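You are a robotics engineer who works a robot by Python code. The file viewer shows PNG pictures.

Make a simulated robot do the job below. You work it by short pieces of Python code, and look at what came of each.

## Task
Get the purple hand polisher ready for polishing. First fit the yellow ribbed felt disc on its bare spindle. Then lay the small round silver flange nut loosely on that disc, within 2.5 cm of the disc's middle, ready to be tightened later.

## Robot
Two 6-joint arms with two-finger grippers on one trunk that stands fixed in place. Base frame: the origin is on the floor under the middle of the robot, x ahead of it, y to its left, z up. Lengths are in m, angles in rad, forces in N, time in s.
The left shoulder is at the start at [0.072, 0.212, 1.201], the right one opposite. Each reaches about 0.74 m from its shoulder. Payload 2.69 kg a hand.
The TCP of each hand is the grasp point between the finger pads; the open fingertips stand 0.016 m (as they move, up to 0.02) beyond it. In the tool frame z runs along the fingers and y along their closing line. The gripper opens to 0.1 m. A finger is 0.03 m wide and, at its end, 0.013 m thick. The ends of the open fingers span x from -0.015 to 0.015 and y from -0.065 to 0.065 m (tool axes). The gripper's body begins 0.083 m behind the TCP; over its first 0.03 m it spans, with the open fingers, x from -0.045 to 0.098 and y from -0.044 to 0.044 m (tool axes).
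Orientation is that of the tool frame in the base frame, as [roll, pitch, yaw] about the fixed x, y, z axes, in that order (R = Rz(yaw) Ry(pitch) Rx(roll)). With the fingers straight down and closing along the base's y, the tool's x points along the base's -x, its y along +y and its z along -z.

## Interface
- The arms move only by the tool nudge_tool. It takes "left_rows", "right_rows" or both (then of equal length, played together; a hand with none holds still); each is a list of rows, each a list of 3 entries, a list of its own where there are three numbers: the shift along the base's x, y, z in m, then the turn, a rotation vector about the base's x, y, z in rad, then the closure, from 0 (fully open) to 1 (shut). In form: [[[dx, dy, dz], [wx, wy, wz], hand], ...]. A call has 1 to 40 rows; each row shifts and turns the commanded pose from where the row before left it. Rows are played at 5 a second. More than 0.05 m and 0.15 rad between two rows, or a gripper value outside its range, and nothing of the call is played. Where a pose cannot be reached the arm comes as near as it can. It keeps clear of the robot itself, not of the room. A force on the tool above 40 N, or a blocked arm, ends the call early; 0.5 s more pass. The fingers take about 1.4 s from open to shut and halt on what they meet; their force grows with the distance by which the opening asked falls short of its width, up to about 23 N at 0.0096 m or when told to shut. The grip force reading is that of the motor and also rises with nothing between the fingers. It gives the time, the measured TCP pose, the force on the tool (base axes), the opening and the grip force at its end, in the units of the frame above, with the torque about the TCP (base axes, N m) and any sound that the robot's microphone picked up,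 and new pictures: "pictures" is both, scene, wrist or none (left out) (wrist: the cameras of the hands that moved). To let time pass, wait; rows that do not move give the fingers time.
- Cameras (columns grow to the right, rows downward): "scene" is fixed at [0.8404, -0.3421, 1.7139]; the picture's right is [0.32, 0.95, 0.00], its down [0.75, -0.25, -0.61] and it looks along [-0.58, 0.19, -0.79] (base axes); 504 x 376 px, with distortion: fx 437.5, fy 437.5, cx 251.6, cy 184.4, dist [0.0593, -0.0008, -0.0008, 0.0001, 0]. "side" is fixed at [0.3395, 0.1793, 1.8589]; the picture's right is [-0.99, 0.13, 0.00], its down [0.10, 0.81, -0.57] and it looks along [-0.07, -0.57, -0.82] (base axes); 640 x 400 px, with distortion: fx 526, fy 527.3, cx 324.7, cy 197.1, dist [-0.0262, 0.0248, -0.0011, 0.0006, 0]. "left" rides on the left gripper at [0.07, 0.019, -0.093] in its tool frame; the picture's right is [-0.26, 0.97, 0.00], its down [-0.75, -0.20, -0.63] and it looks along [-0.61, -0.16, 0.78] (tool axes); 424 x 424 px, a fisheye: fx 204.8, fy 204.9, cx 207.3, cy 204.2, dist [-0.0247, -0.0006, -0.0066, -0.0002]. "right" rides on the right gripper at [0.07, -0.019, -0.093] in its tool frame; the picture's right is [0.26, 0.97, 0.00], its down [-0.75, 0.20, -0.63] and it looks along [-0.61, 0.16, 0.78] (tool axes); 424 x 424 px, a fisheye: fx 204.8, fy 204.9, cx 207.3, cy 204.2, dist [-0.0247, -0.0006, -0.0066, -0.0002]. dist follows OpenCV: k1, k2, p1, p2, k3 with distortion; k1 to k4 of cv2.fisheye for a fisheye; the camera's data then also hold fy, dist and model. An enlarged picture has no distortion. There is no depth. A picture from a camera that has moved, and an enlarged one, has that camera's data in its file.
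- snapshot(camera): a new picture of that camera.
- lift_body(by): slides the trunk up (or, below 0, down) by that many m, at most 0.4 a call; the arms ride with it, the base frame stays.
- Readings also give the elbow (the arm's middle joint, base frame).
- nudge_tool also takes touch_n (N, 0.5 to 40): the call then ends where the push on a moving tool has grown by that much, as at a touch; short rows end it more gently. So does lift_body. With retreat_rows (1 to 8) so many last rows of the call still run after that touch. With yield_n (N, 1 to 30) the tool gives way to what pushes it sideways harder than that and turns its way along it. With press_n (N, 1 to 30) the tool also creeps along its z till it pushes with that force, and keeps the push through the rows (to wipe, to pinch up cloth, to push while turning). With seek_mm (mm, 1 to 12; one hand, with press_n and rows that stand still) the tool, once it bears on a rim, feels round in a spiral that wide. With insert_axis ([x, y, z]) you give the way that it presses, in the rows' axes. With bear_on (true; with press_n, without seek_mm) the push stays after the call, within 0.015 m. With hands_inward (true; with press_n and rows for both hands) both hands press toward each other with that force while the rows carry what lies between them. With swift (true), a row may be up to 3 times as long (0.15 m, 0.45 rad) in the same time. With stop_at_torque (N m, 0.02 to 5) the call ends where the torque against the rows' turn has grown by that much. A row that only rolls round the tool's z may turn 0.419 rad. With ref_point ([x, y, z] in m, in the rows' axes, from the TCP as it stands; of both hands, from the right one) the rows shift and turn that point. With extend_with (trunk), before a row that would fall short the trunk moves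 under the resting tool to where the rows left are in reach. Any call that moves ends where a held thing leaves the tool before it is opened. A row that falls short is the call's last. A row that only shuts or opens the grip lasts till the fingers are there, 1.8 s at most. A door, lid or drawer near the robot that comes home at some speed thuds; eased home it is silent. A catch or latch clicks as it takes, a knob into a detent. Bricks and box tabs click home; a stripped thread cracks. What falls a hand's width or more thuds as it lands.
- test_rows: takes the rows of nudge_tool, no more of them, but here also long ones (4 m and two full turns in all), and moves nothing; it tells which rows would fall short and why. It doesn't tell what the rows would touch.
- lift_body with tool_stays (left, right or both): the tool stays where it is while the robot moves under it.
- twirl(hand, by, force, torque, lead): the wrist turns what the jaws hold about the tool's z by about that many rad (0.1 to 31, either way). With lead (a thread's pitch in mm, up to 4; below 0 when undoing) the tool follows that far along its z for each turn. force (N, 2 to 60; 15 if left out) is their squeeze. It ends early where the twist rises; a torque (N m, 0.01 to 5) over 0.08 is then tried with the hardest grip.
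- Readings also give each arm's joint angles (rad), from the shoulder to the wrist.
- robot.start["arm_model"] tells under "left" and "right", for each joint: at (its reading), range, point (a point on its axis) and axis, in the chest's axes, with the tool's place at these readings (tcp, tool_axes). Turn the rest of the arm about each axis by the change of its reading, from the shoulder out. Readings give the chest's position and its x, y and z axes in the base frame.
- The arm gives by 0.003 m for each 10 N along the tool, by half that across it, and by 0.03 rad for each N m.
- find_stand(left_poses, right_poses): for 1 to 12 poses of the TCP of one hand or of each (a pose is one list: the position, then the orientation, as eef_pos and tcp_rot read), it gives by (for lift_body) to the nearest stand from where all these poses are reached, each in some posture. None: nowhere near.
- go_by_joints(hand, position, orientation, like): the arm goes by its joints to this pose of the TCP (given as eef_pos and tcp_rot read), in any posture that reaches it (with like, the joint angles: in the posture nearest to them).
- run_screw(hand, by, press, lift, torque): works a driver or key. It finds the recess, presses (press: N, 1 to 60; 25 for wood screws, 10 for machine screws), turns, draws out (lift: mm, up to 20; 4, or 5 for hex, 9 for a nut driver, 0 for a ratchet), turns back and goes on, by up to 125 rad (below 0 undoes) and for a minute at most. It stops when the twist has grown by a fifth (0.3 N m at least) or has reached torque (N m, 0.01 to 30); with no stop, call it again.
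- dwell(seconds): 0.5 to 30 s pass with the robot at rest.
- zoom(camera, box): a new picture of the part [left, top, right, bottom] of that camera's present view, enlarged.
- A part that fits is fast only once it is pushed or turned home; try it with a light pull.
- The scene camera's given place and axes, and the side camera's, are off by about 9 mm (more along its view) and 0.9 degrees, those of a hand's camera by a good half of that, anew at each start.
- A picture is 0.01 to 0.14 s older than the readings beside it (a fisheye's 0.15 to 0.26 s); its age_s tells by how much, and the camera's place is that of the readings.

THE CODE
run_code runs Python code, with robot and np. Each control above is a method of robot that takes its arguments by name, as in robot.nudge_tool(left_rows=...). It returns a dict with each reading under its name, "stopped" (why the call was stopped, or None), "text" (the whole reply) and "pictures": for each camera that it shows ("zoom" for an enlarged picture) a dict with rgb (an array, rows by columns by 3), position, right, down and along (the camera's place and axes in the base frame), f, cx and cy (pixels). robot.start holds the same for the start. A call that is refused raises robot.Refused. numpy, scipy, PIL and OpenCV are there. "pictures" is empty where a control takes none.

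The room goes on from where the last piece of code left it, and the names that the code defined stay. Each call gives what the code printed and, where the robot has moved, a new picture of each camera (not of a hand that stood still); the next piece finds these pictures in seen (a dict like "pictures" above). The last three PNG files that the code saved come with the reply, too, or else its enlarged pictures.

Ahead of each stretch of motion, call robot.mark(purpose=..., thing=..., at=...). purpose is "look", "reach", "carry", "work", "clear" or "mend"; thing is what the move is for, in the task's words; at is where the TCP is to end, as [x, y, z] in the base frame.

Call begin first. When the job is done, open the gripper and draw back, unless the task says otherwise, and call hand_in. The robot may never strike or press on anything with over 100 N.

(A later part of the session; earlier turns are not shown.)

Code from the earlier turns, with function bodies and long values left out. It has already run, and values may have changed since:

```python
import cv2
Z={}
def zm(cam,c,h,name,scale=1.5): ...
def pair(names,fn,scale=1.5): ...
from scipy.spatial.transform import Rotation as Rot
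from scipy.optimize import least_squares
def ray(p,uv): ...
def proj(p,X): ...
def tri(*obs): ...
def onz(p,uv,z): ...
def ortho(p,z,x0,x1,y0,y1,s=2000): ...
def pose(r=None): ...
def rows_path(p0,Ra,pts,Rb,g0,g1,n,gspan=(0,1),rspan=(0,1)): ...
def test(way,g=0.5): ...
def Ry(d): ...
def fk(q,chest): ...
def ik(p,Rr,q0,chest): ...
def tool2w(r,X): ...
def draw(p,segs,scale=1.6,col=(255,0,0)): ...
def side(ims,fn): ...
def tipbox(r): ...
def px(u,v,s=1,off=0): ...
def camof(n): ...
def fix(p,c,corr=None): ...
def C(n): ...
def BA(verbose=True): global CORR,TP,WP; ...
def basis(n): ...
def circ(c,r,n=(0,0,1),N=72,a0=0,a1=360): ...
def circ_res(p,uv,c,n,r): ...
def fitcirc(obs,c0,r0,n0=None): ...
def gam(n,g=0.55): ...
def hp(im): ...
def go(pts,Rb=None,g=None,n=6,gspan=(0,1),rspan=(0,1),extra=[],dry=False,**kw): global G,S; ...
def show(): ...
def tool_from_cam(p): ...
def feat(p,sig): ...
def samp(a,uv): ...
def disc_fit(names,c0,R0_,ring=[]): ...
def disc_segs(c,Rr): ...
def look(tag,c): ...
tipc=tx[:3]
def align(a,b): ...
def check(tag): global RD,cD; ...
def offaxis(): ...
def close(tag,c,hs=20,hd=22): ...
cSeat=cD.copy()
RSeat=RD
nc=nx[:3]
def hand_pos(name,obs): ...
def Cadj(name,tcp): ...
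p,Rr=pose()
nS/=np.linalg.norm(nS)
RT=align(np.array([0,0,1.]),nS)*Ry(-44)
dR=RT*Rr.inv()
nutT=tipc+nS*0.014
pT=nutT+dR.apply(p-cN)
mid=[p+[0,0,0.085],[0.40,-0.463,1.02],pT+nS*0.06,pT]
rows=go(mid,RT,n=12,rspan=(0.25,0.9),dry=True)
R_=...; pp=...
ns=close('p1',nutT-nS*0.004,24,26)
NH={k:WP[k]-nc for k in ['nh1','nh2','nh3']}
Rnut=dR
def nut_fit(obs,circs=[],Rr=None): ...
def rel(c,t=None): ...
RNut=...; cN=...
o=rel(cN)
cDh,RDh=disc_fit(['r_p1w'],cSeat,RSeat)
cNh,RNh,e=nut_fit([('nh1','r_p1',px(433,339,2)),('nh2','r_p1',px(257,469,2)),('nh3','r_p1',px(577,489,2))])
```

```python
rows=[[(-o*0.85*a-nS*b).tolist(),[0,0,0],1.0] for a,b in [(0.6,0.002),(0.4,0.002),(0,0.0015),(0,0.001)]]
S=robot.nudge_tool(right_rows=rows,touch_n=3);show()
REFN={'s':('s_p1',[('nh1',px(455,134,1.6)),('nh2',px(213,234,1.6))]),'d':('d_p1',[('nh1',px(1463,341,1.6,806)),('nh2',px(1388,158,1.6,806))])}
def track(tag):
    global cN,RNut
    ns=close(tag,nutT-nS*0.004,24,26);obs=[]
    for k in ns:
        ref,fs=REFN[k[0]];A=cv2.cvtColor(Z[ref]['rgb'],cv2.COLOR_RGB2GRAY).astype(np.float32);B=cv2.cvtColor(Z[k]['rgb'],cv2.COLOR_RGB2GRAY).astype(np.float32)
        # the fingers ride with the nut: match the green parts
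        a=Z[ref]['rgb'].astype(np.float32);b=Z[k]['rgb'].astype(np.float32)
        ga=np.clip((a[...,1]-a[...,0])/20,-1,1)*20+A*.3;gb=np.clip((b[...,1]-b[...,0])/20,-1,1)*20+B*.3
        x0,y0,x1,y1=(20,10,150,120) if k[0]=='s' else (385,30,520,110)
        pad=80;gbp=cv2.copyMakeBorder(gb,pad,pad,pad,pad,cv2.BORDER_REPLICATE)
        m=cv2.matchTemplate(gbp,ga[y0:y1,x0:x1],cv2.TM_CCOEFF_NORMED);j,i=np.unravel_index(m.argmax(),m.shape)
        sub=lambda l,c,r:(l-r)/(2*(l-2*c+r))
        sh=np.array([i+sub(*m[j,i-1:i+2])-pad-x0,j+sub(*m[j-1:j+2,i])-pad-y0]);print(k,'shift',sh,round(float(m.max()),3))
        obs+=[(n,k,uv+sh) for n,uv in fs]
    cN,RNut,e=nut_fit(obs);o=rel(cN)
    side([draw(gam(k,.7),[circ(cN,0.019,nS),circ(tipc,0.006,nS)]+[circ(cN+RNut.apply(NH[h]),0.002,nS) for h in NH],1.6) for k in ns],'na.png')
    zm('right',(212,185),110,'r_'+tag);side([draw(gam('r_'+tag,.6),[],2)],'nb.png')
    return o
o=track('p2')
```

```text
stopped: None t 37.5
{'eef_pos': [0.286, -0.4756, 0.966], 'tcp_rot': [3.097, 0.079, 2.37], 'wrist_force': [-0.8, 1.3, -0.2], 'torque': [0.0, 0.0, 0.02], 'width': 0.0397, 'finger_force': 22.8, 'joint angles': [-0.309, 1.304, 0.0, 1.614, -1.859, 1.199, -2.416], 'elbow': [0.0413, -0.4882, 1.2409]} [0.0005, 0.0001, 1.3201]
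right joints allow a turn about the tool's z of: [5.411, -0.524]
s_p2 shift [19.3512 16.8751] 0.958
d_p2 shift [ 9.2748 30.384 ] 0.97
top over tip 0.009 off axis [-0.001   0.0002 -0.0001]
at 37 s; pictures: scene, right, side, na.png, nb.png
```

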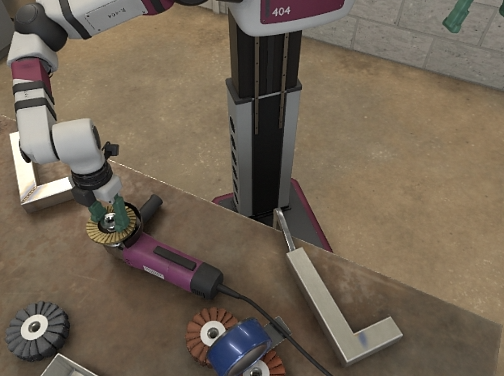

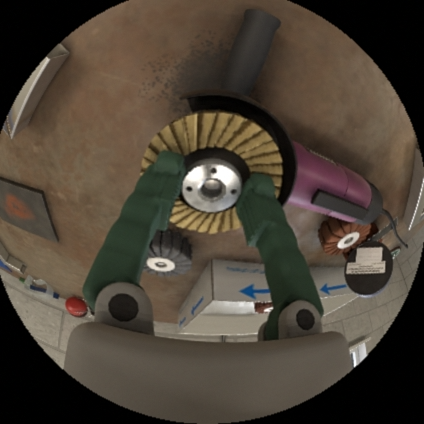

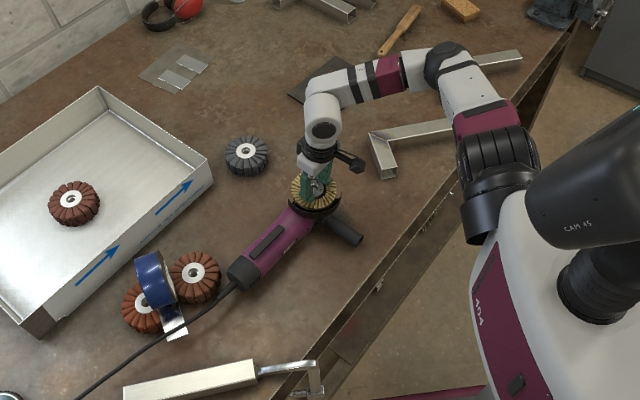

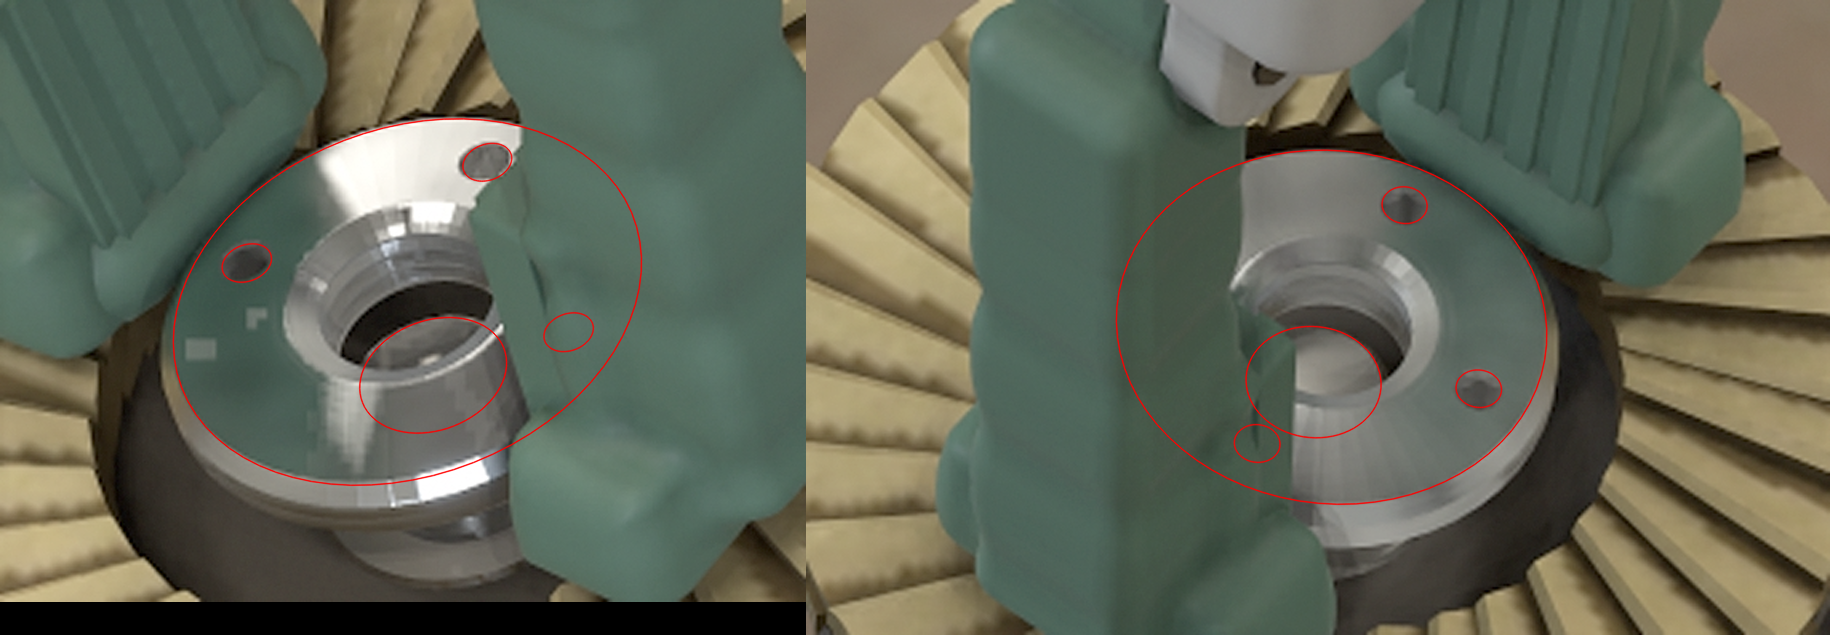

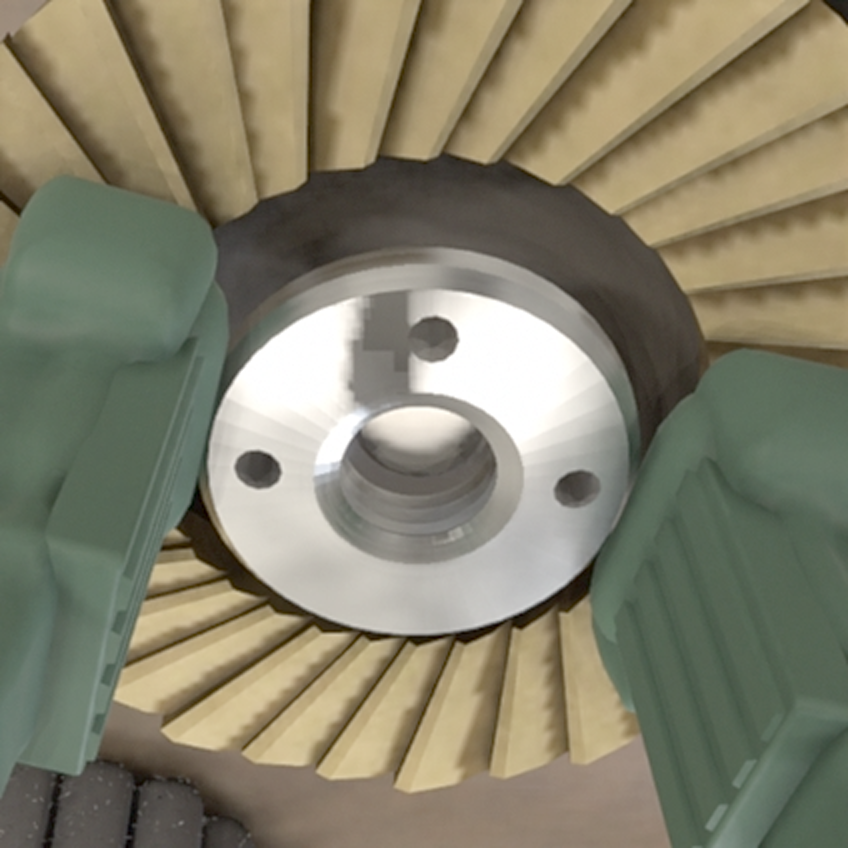

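```python
rows=[[(-o*0.8*a-nS*b).tolist(),[0,0,0],1.0] for a,b in [(1,0.0003),(0,0.0007),(0,0.001),(0,0.001),(0,0.001),(0,0.001),(0,0.001)]]
S=robot.nudge_tool(right_rows=rows,touch_n=3);show()
o=track('p3')
```

```text
stopped: stopped in row 4 (right hand): the force on the tool changed by as much as was asked; the commanded pose now lies on the row's line, as far along as the tool got t 38.8
{'eef_pos': [0.2863, -0.4756, 0.9652], 'tcp_rot': [3.097, 0.079, 2.37], 'wrist_force': [0.1, 0.7, 0.4], 'torque': [0.0, 0.03, 0.01], 'width': 0.0397, 'finger_force': 22.6, 'joint angles': [-0.304, 1.299, 0.0, 1.614, -1.862, 1.204, -2.416], 'elbow': [0.0431, -0.4911, 1.2481]} [0.0004, 0.0003, 1.3201]
right joints allow a turn about the tool's z of: [5.411, -0.524]
stopped in row 4 (right hand): the force on the tool changed by as much as was asked; the commanded pose now lies on the row's line, as far along as the tool got
s_p3 shift [21.9887 24.771 ] 0.956
d_p3 shift [ 2.9257 33.4753] 0.971
top over tip 0.0084 off axis [-0.0002  0.0003 -0.    ]
at 39 s; pictures: scene, side, na.png, nb.png
```

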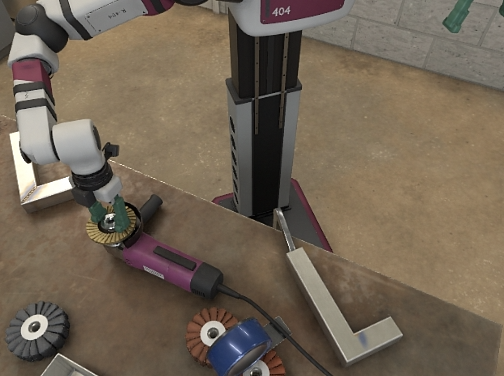

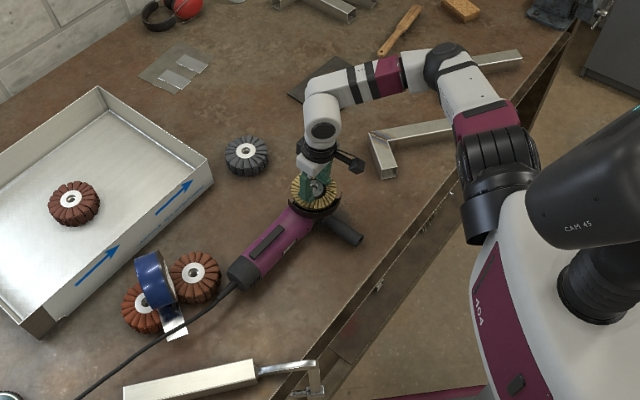

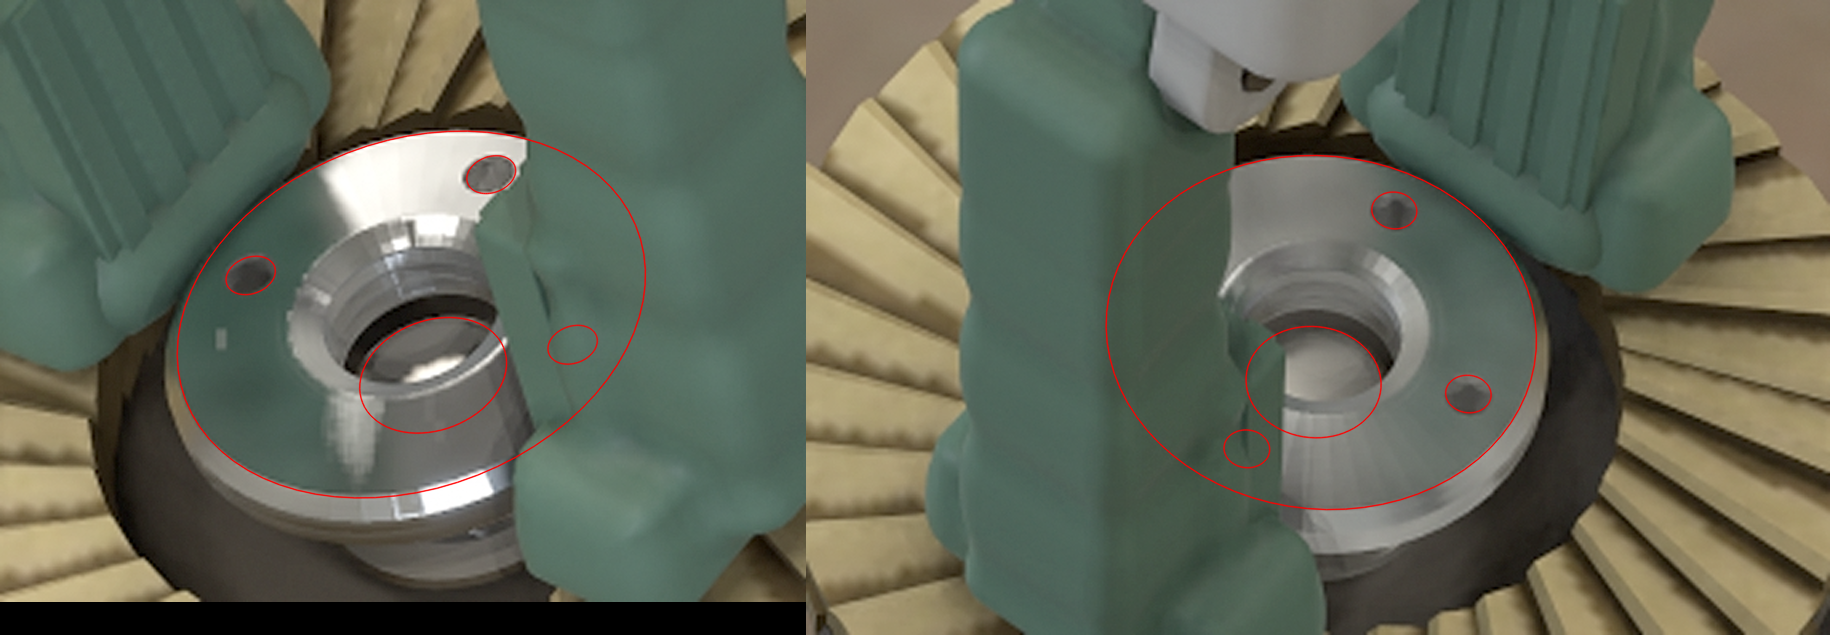

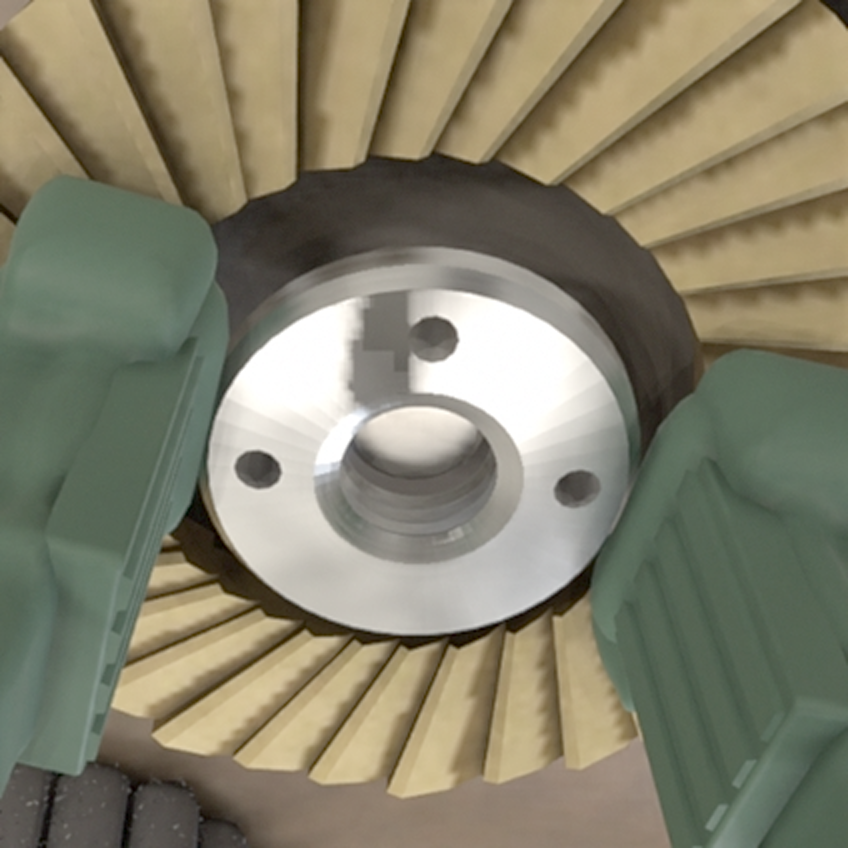

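```python
ns=close('p4',tipc+nS*0.004,11,12)
zm('right',(211,186),36,'r_p4')
segs=[circ(cN+nS*0.0007,0.0095,nS),circ(cN-nS*0.0015,0.0071,nS),circ(cN-nS*0.007,0.0071,nS),circ(tipc,0.006,nS)]
side([draw(gam(k,.7),[],1.6) for k in ns],'na.png')
side([draw(gam(k,.7),segs,1.6) for k in ns],'nb.png')
cNh,RNh,e=nut_fit([('nh1','r_p3',px(433,339,2)),('nh2','r_p3',px(257,469,2)),('nh3','r_p3',px(577,489,2))])
pr=C('r_p4');pr['position']=pr['position']+cN-cNh
side([draw(gam('r_p4',.8),[],2),draw(pr,segs,2)],'nc.png')
```

```text
at 39 s; pictures: na.png, nb.png, nc.png
```

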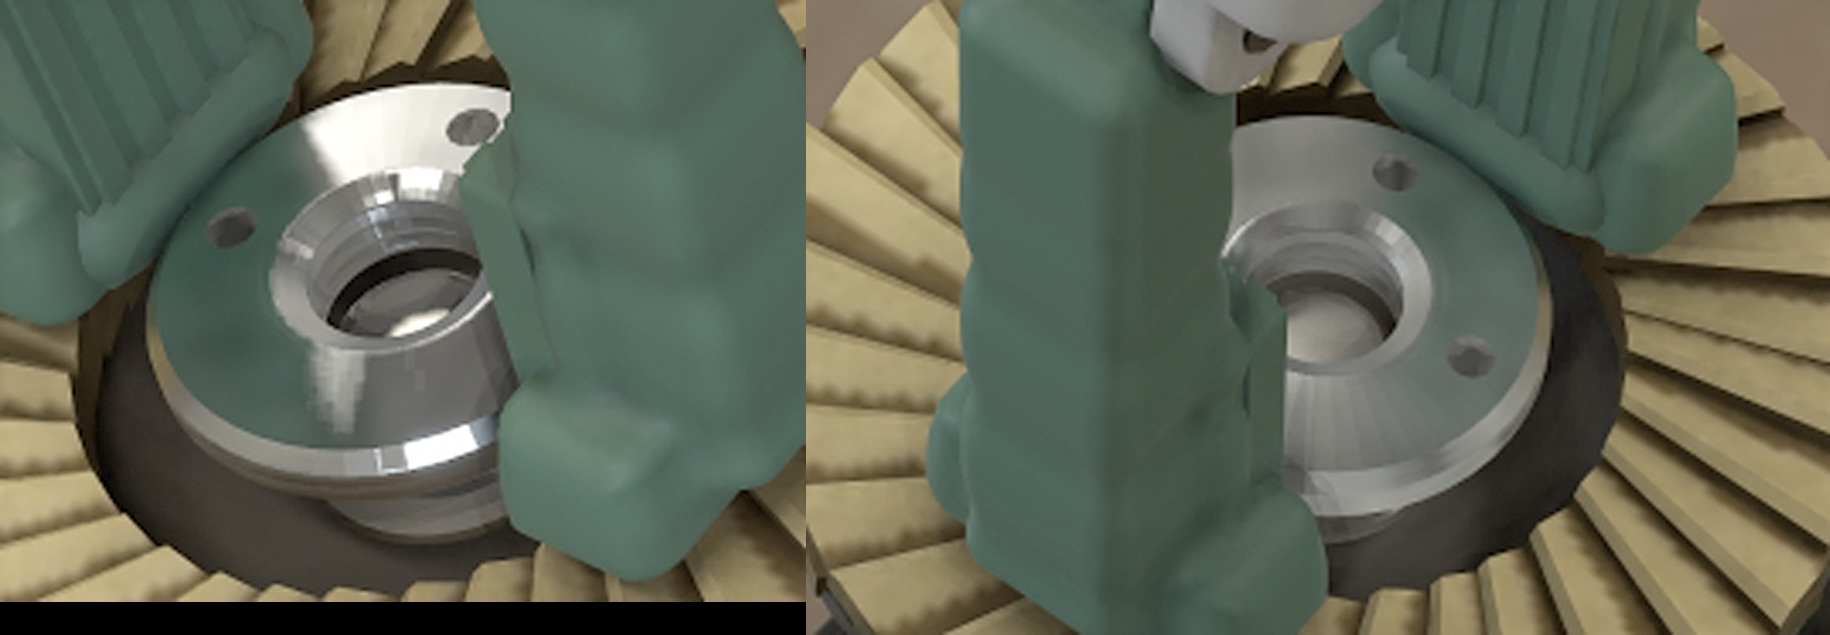

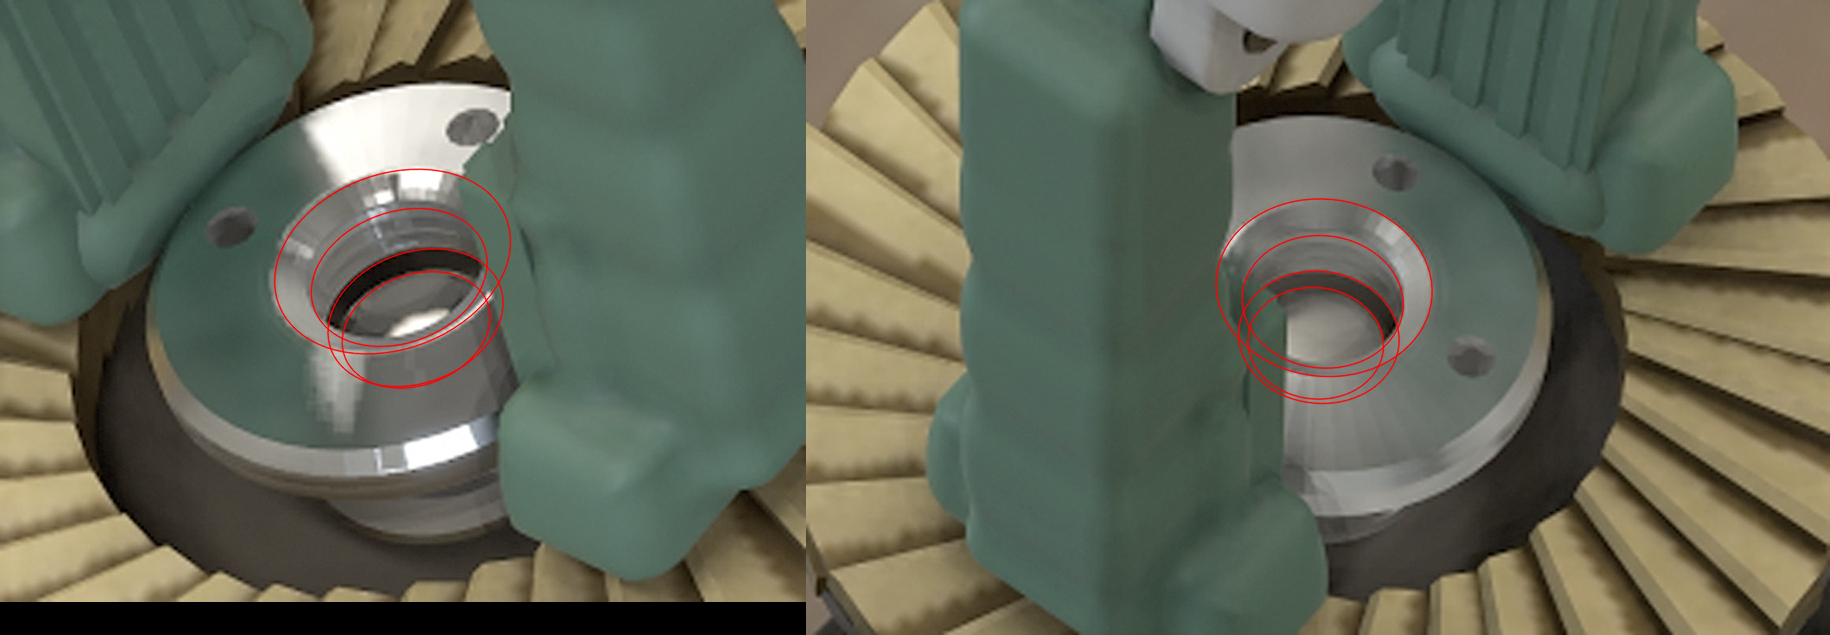

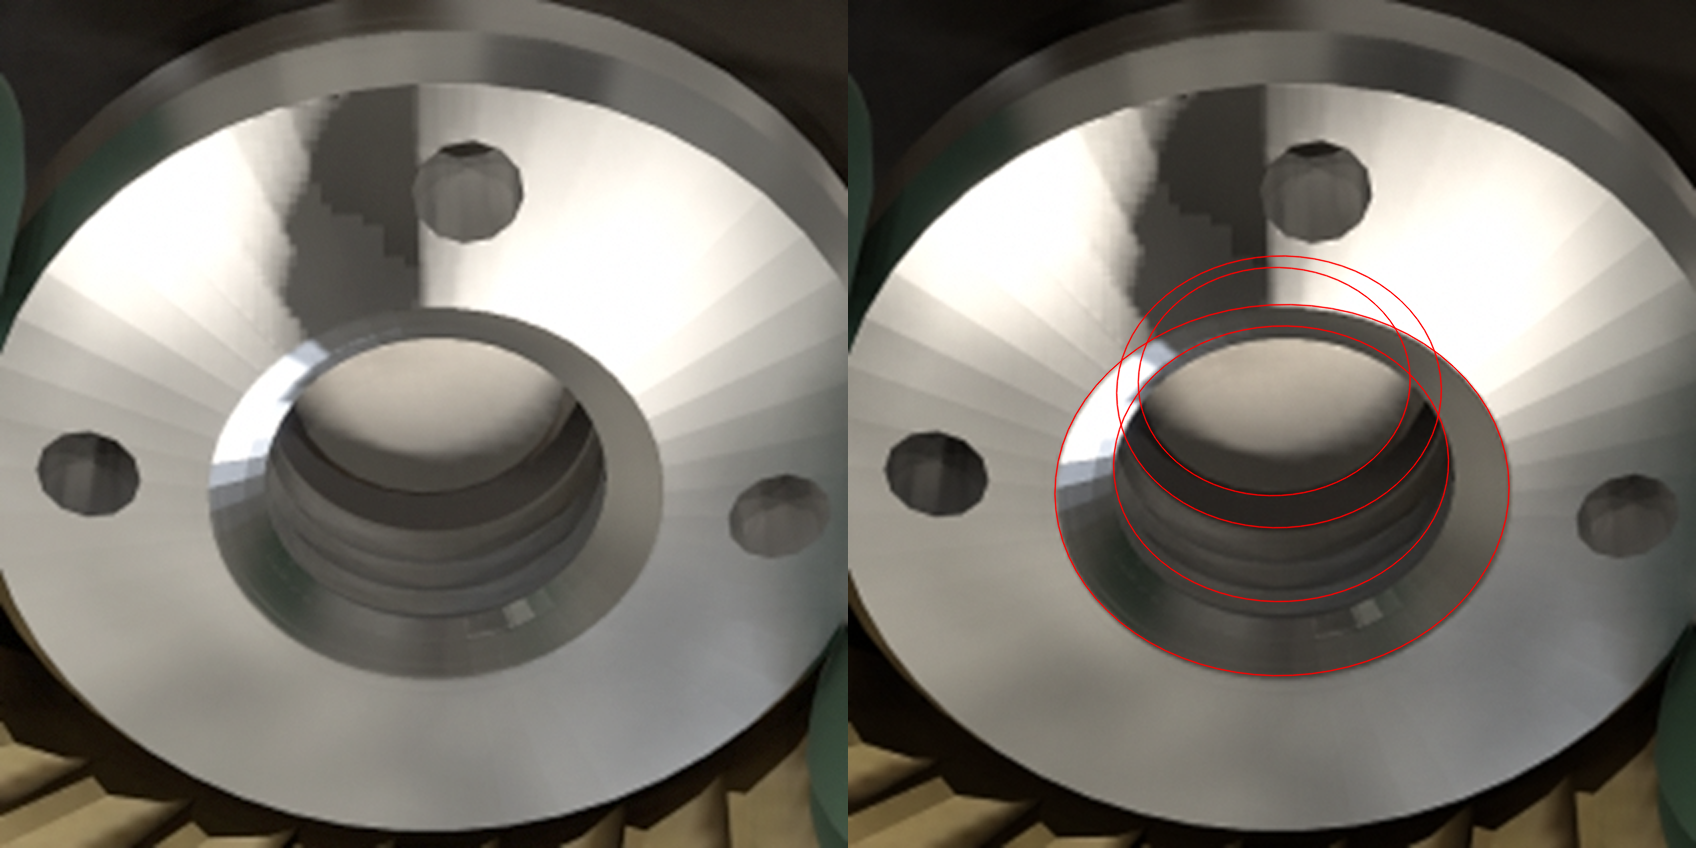

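```python
S=robot.nudge_tool(right_rows=[[[0.0004,-0.0002,0.0002],[0,0,0],1.0],[[0,0,0],[0,0,0],1.0]]);show()
o=track('p5')
```

```text
stopped: None t 39.2
{'eef_pos': [0.2887, -0.4757, 0.9663], 'tcp_rot': [3.101, 0.081, 2.371], 'wrist_force': [0.1, 0.6, 1.5], 'torque': [0.01, 0.01, -0.01], 'width': 0.0397, 'finger_force': 23.0, 'joint angles': [-0.298, 1.297, 0.0, 1.609, -1.864, 1.208, -2.417], 'elbow': [0.0456, -0.4906, 1.2447]} [0.0003, 0.0004, 1.3201]
right joints allow a turn about the tool's z of: [5.411, -0.524]
s_p5 shift [20.7871 26.5488] 0.957
d_p5 shift [-1.5004 31.9379] 0.971
top over tip 0.0087 off axis [0.0005 0.0002 0.    ]
at 39 s; pictures: scene, side, na.png, nb.png
```

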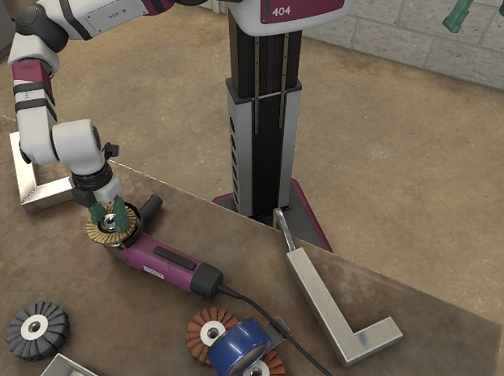

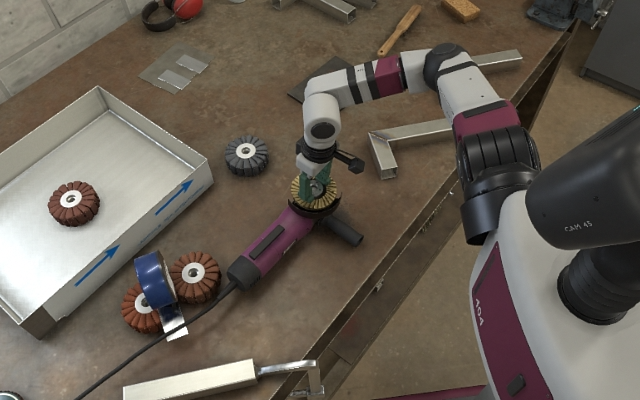

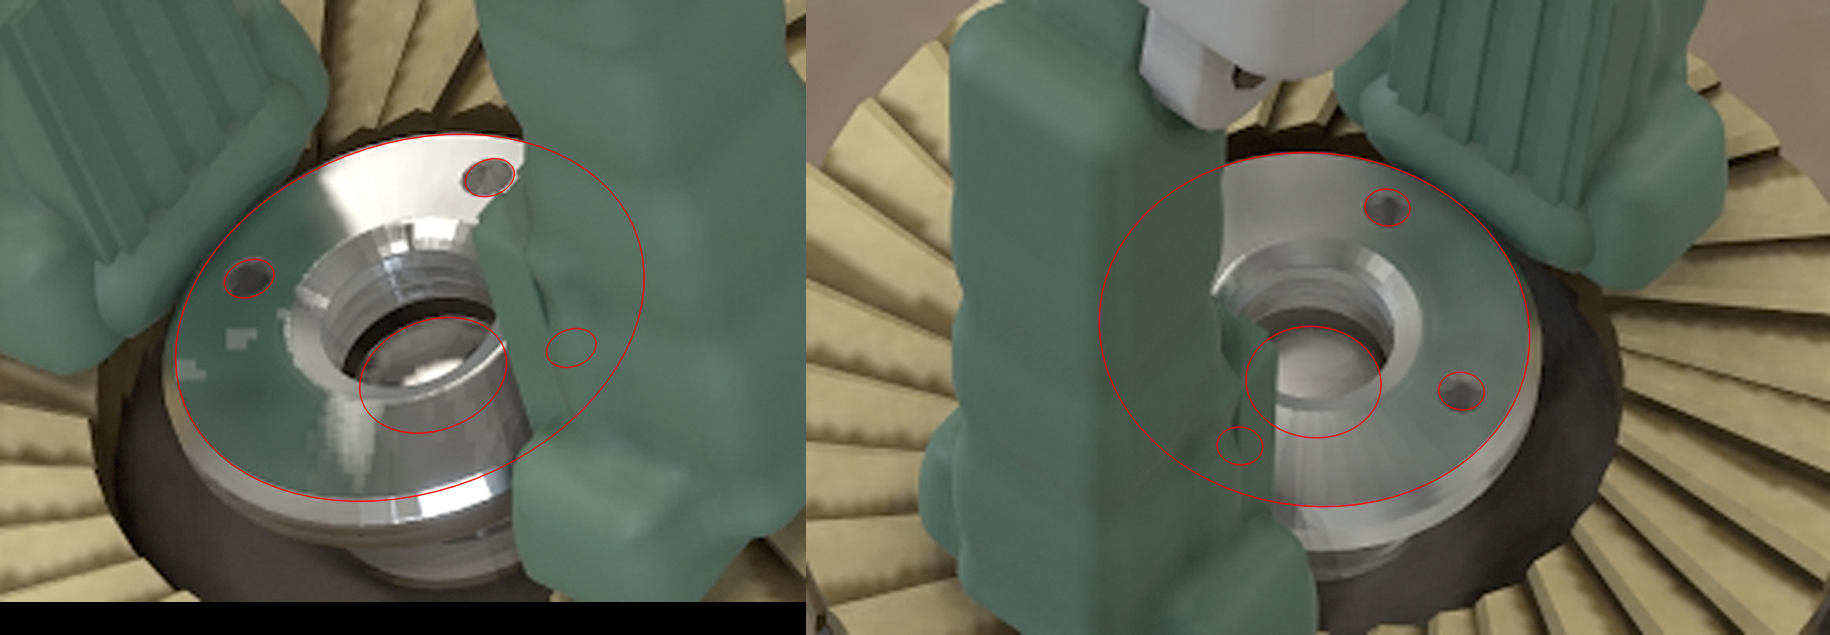

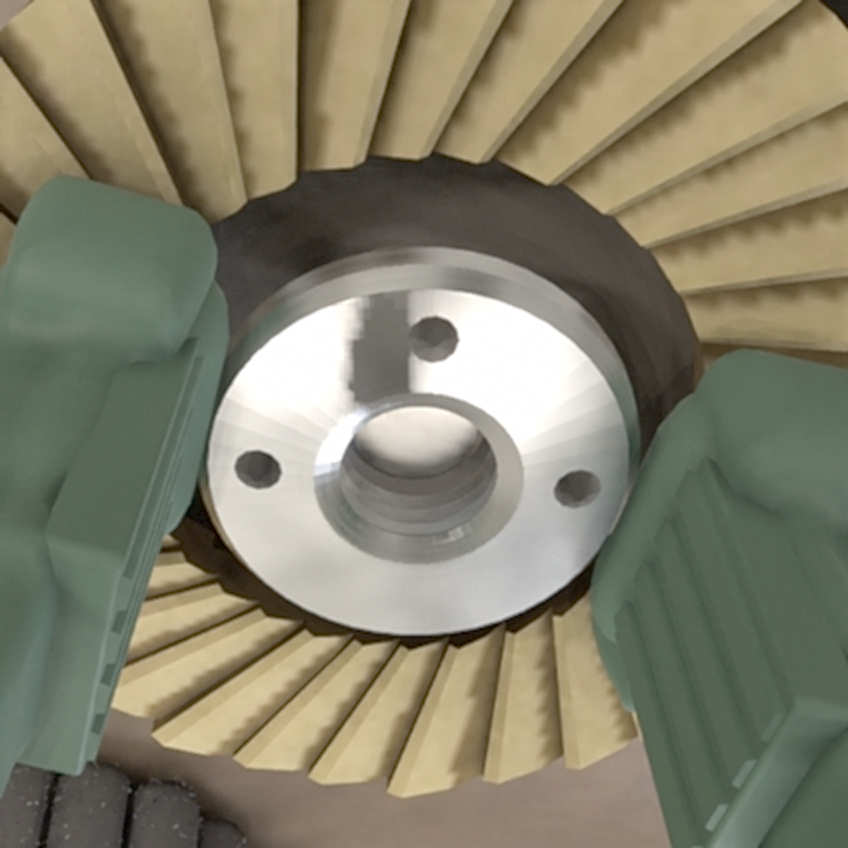

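```python
S=robot.dwell(seconds=0.6);show()
o=track('p6')
ns=close('p7',tipc+nS*0.004,24,26)
zm('right',(211,186),36,'r_p7')
segs=[circ(cN+nS*0.0007,0.0095,nS),circ(cN-nS*0.007,0.0071,nS),circ(tipc,0.006,nS)]
cNh,RNh,e=nut_fit([('nh1','r_p6',px(433,339,2)),('nh2','r_p6',px(257,469,2)),('nh3','r_p6',px(577,489,2))])
pr=C('r_p7');pr['position']=pr['position']+cN-cNh
side([draw(gam('r_p7',.8),[],2),draw(pr,segs,2)],'nb.png')
```

```text
stopped: None t 39.8
{'eef_pos': [0.2887, -0.4758, 0.9662], 'tcp_rot': [3.101, 0.081, 2.371], 'wrist_force': [-0.7, -0.6, -0.5], 'mean force': [-0.65, 0.06, 0.23], 'torque': [0.0, 0.03, -0.01], 'width': 0.0397, 'finger_force': 22.8, 'joint angles': [-0.3, 1.297, 0.0, 1.611, -1.864, 1.208, -2.417], 'elbow': [0.0456, -0.4906, 1.2447]} [0.0003, 0.0003, 1.3201]

s_p6 shift [20.1035 29.3962] 0.959
d_p6 shift [-2.2943 31.8481] 0.975
top over tip 0.0084 off axis [ 0.0005 -0.      0.    ]
at 40 s; pictures: scene, side, na.png, nb.png
```

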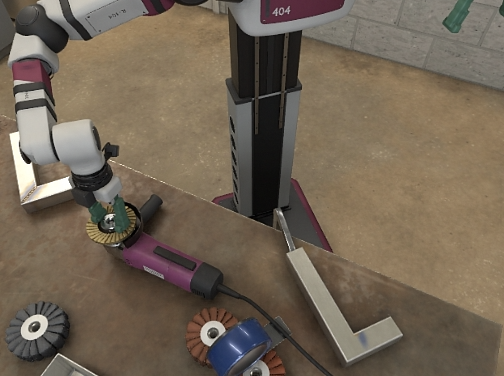

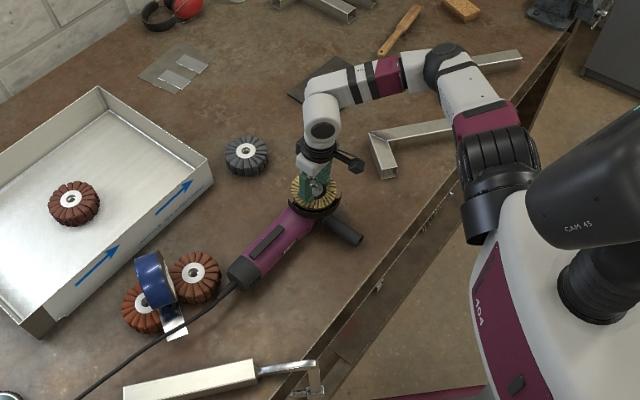

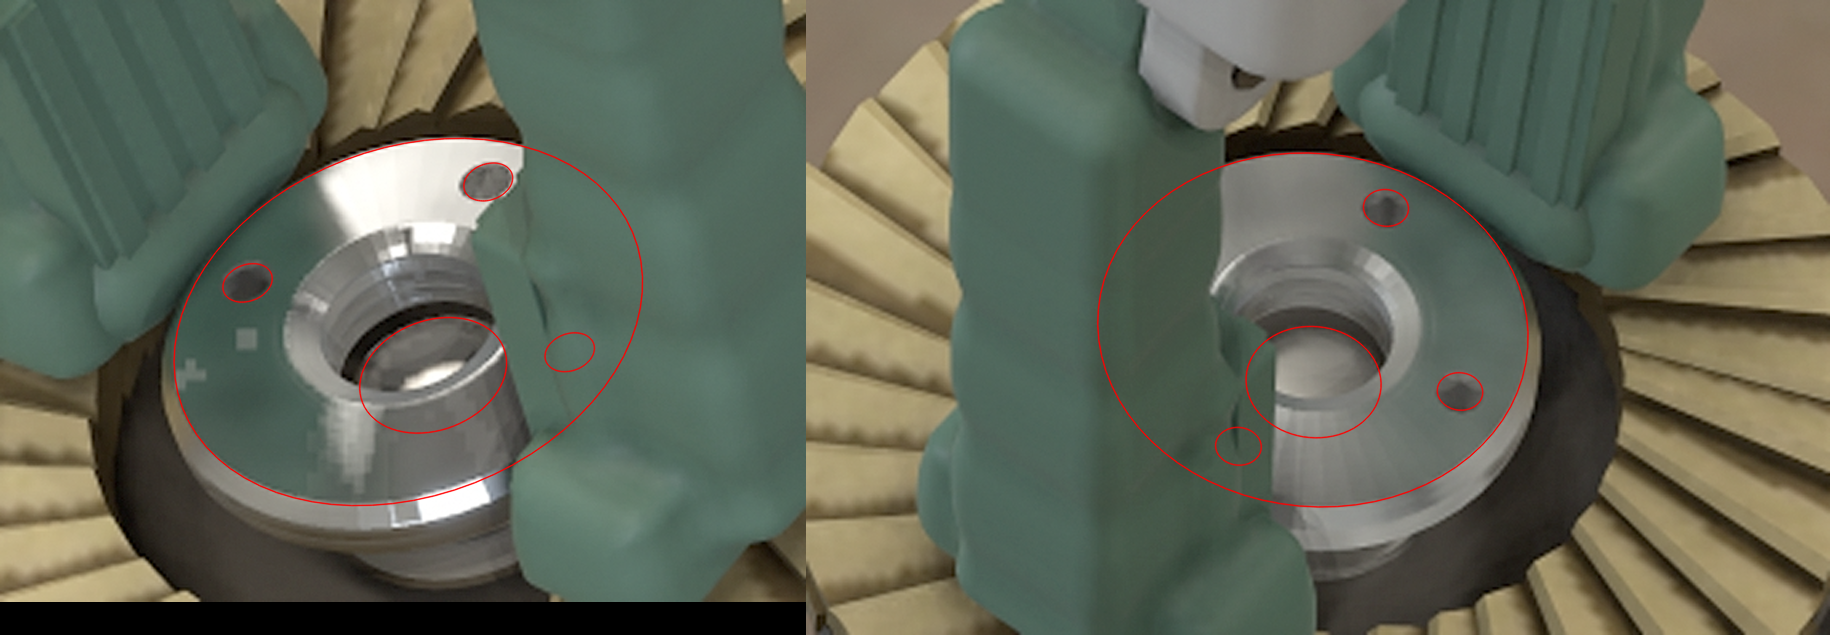

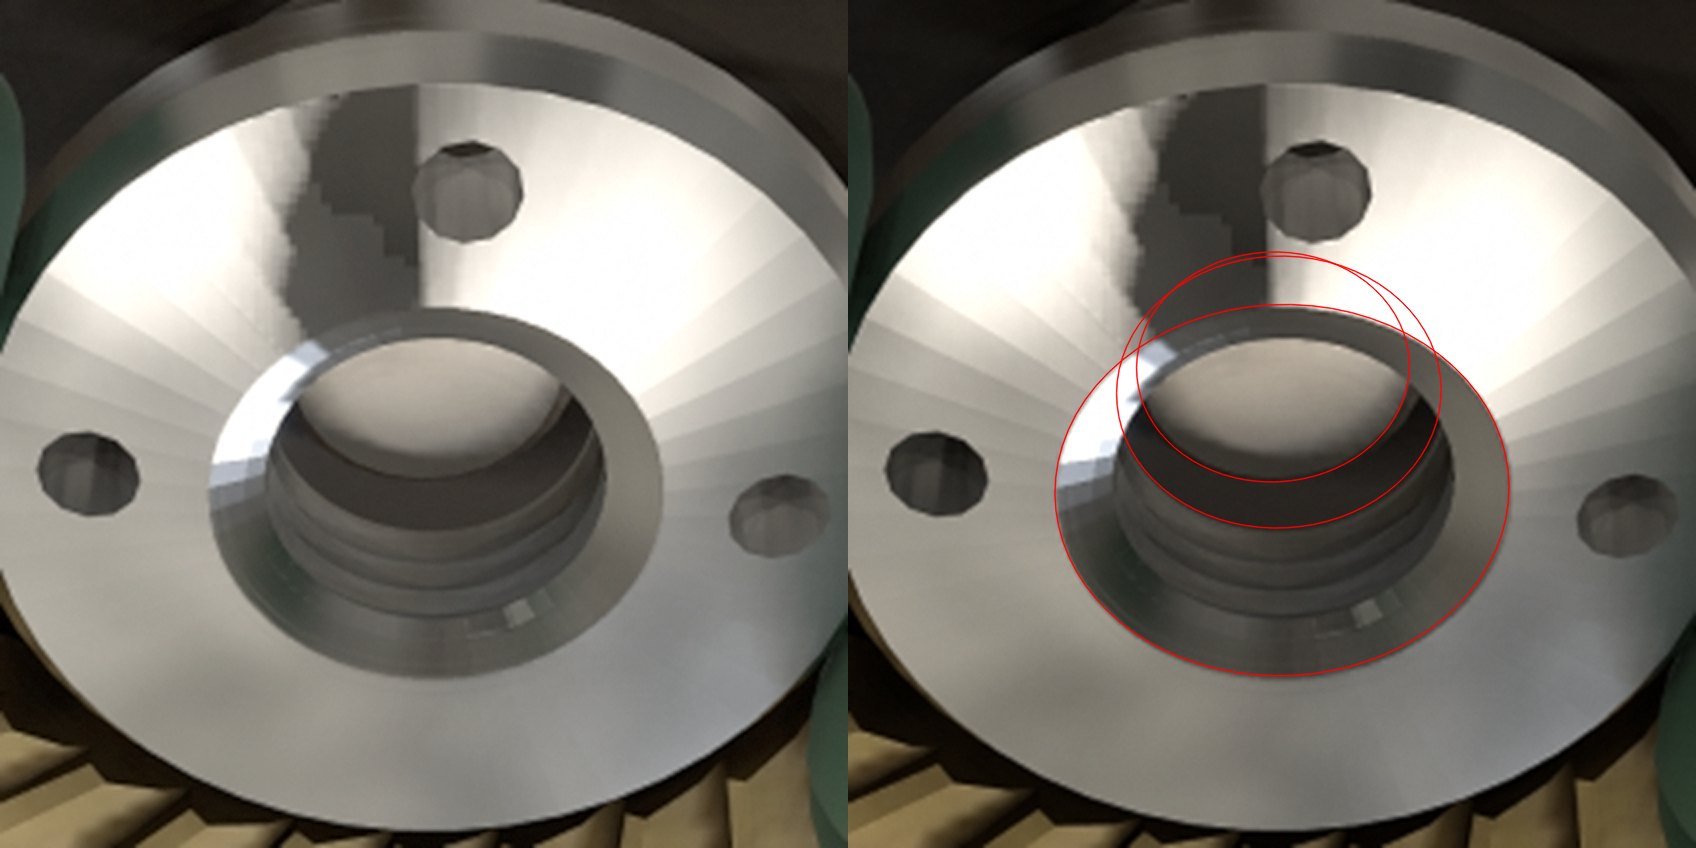

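```python
S=robot.nudge_tool(right_rows=[[[-0.0003,0.00003,0],[0,0,0],1.0]]+[[[0,0,0],[0,0,0],1.0]]*3);show()
o=track('p8')
zm('right',(211,186),36,'r_p9')
segs=[circ(cN+nS*0.0007,0.0095,nS),circ(cN-nS*0.007,0.0071,nS),circ(tipc,0.006,nS)]
cNh,RNh,e=nut_fit([('nh1','r_p8',px(433,339,2)),('nh2','r_p8',px(257,469,2)),('nh3','r_p8',px(577,489,2))])
pr=C('r_p9');pr['position']=pr['position']+cN-cNh
side([draw(gam('r_p9',.8),[],2),draw(pr,segs,2)],'nb.png')
```

```text
stopped: None t 40.7
{'eef_pos': [0.289, -0.476, 0.9667], 'tcp_rot': [3.1, 0.08, 2.37], 'wrist_force': [0.4, -0.3, -0.4], 'mean force': [-0.25, -0.23, -0.55], 'torque': [0.01, -0.02, 0.0], 'width': 0.0397, 'finger_force': 23.0, 'joint angles': [-0.3, 1.3, 0.0, 1.611, -1.862, 1.206, -2.417], 'elbow': [0.0452, -0.4894, 1.2429]} [0.0005, 0.0002, 1.3201]
right joints allow a turn about the tool's z of: [5.411, -0.524]
s_p8 shift [17.2927 29.8569] 0.958
d_p8 shift [-4.462  28.9747] 0.972
top over tip 0.0087 off axis [ 0.0008 -0.0003  0.0001]
at 41 s; pictures: scene, side, na.png, nb.png
```

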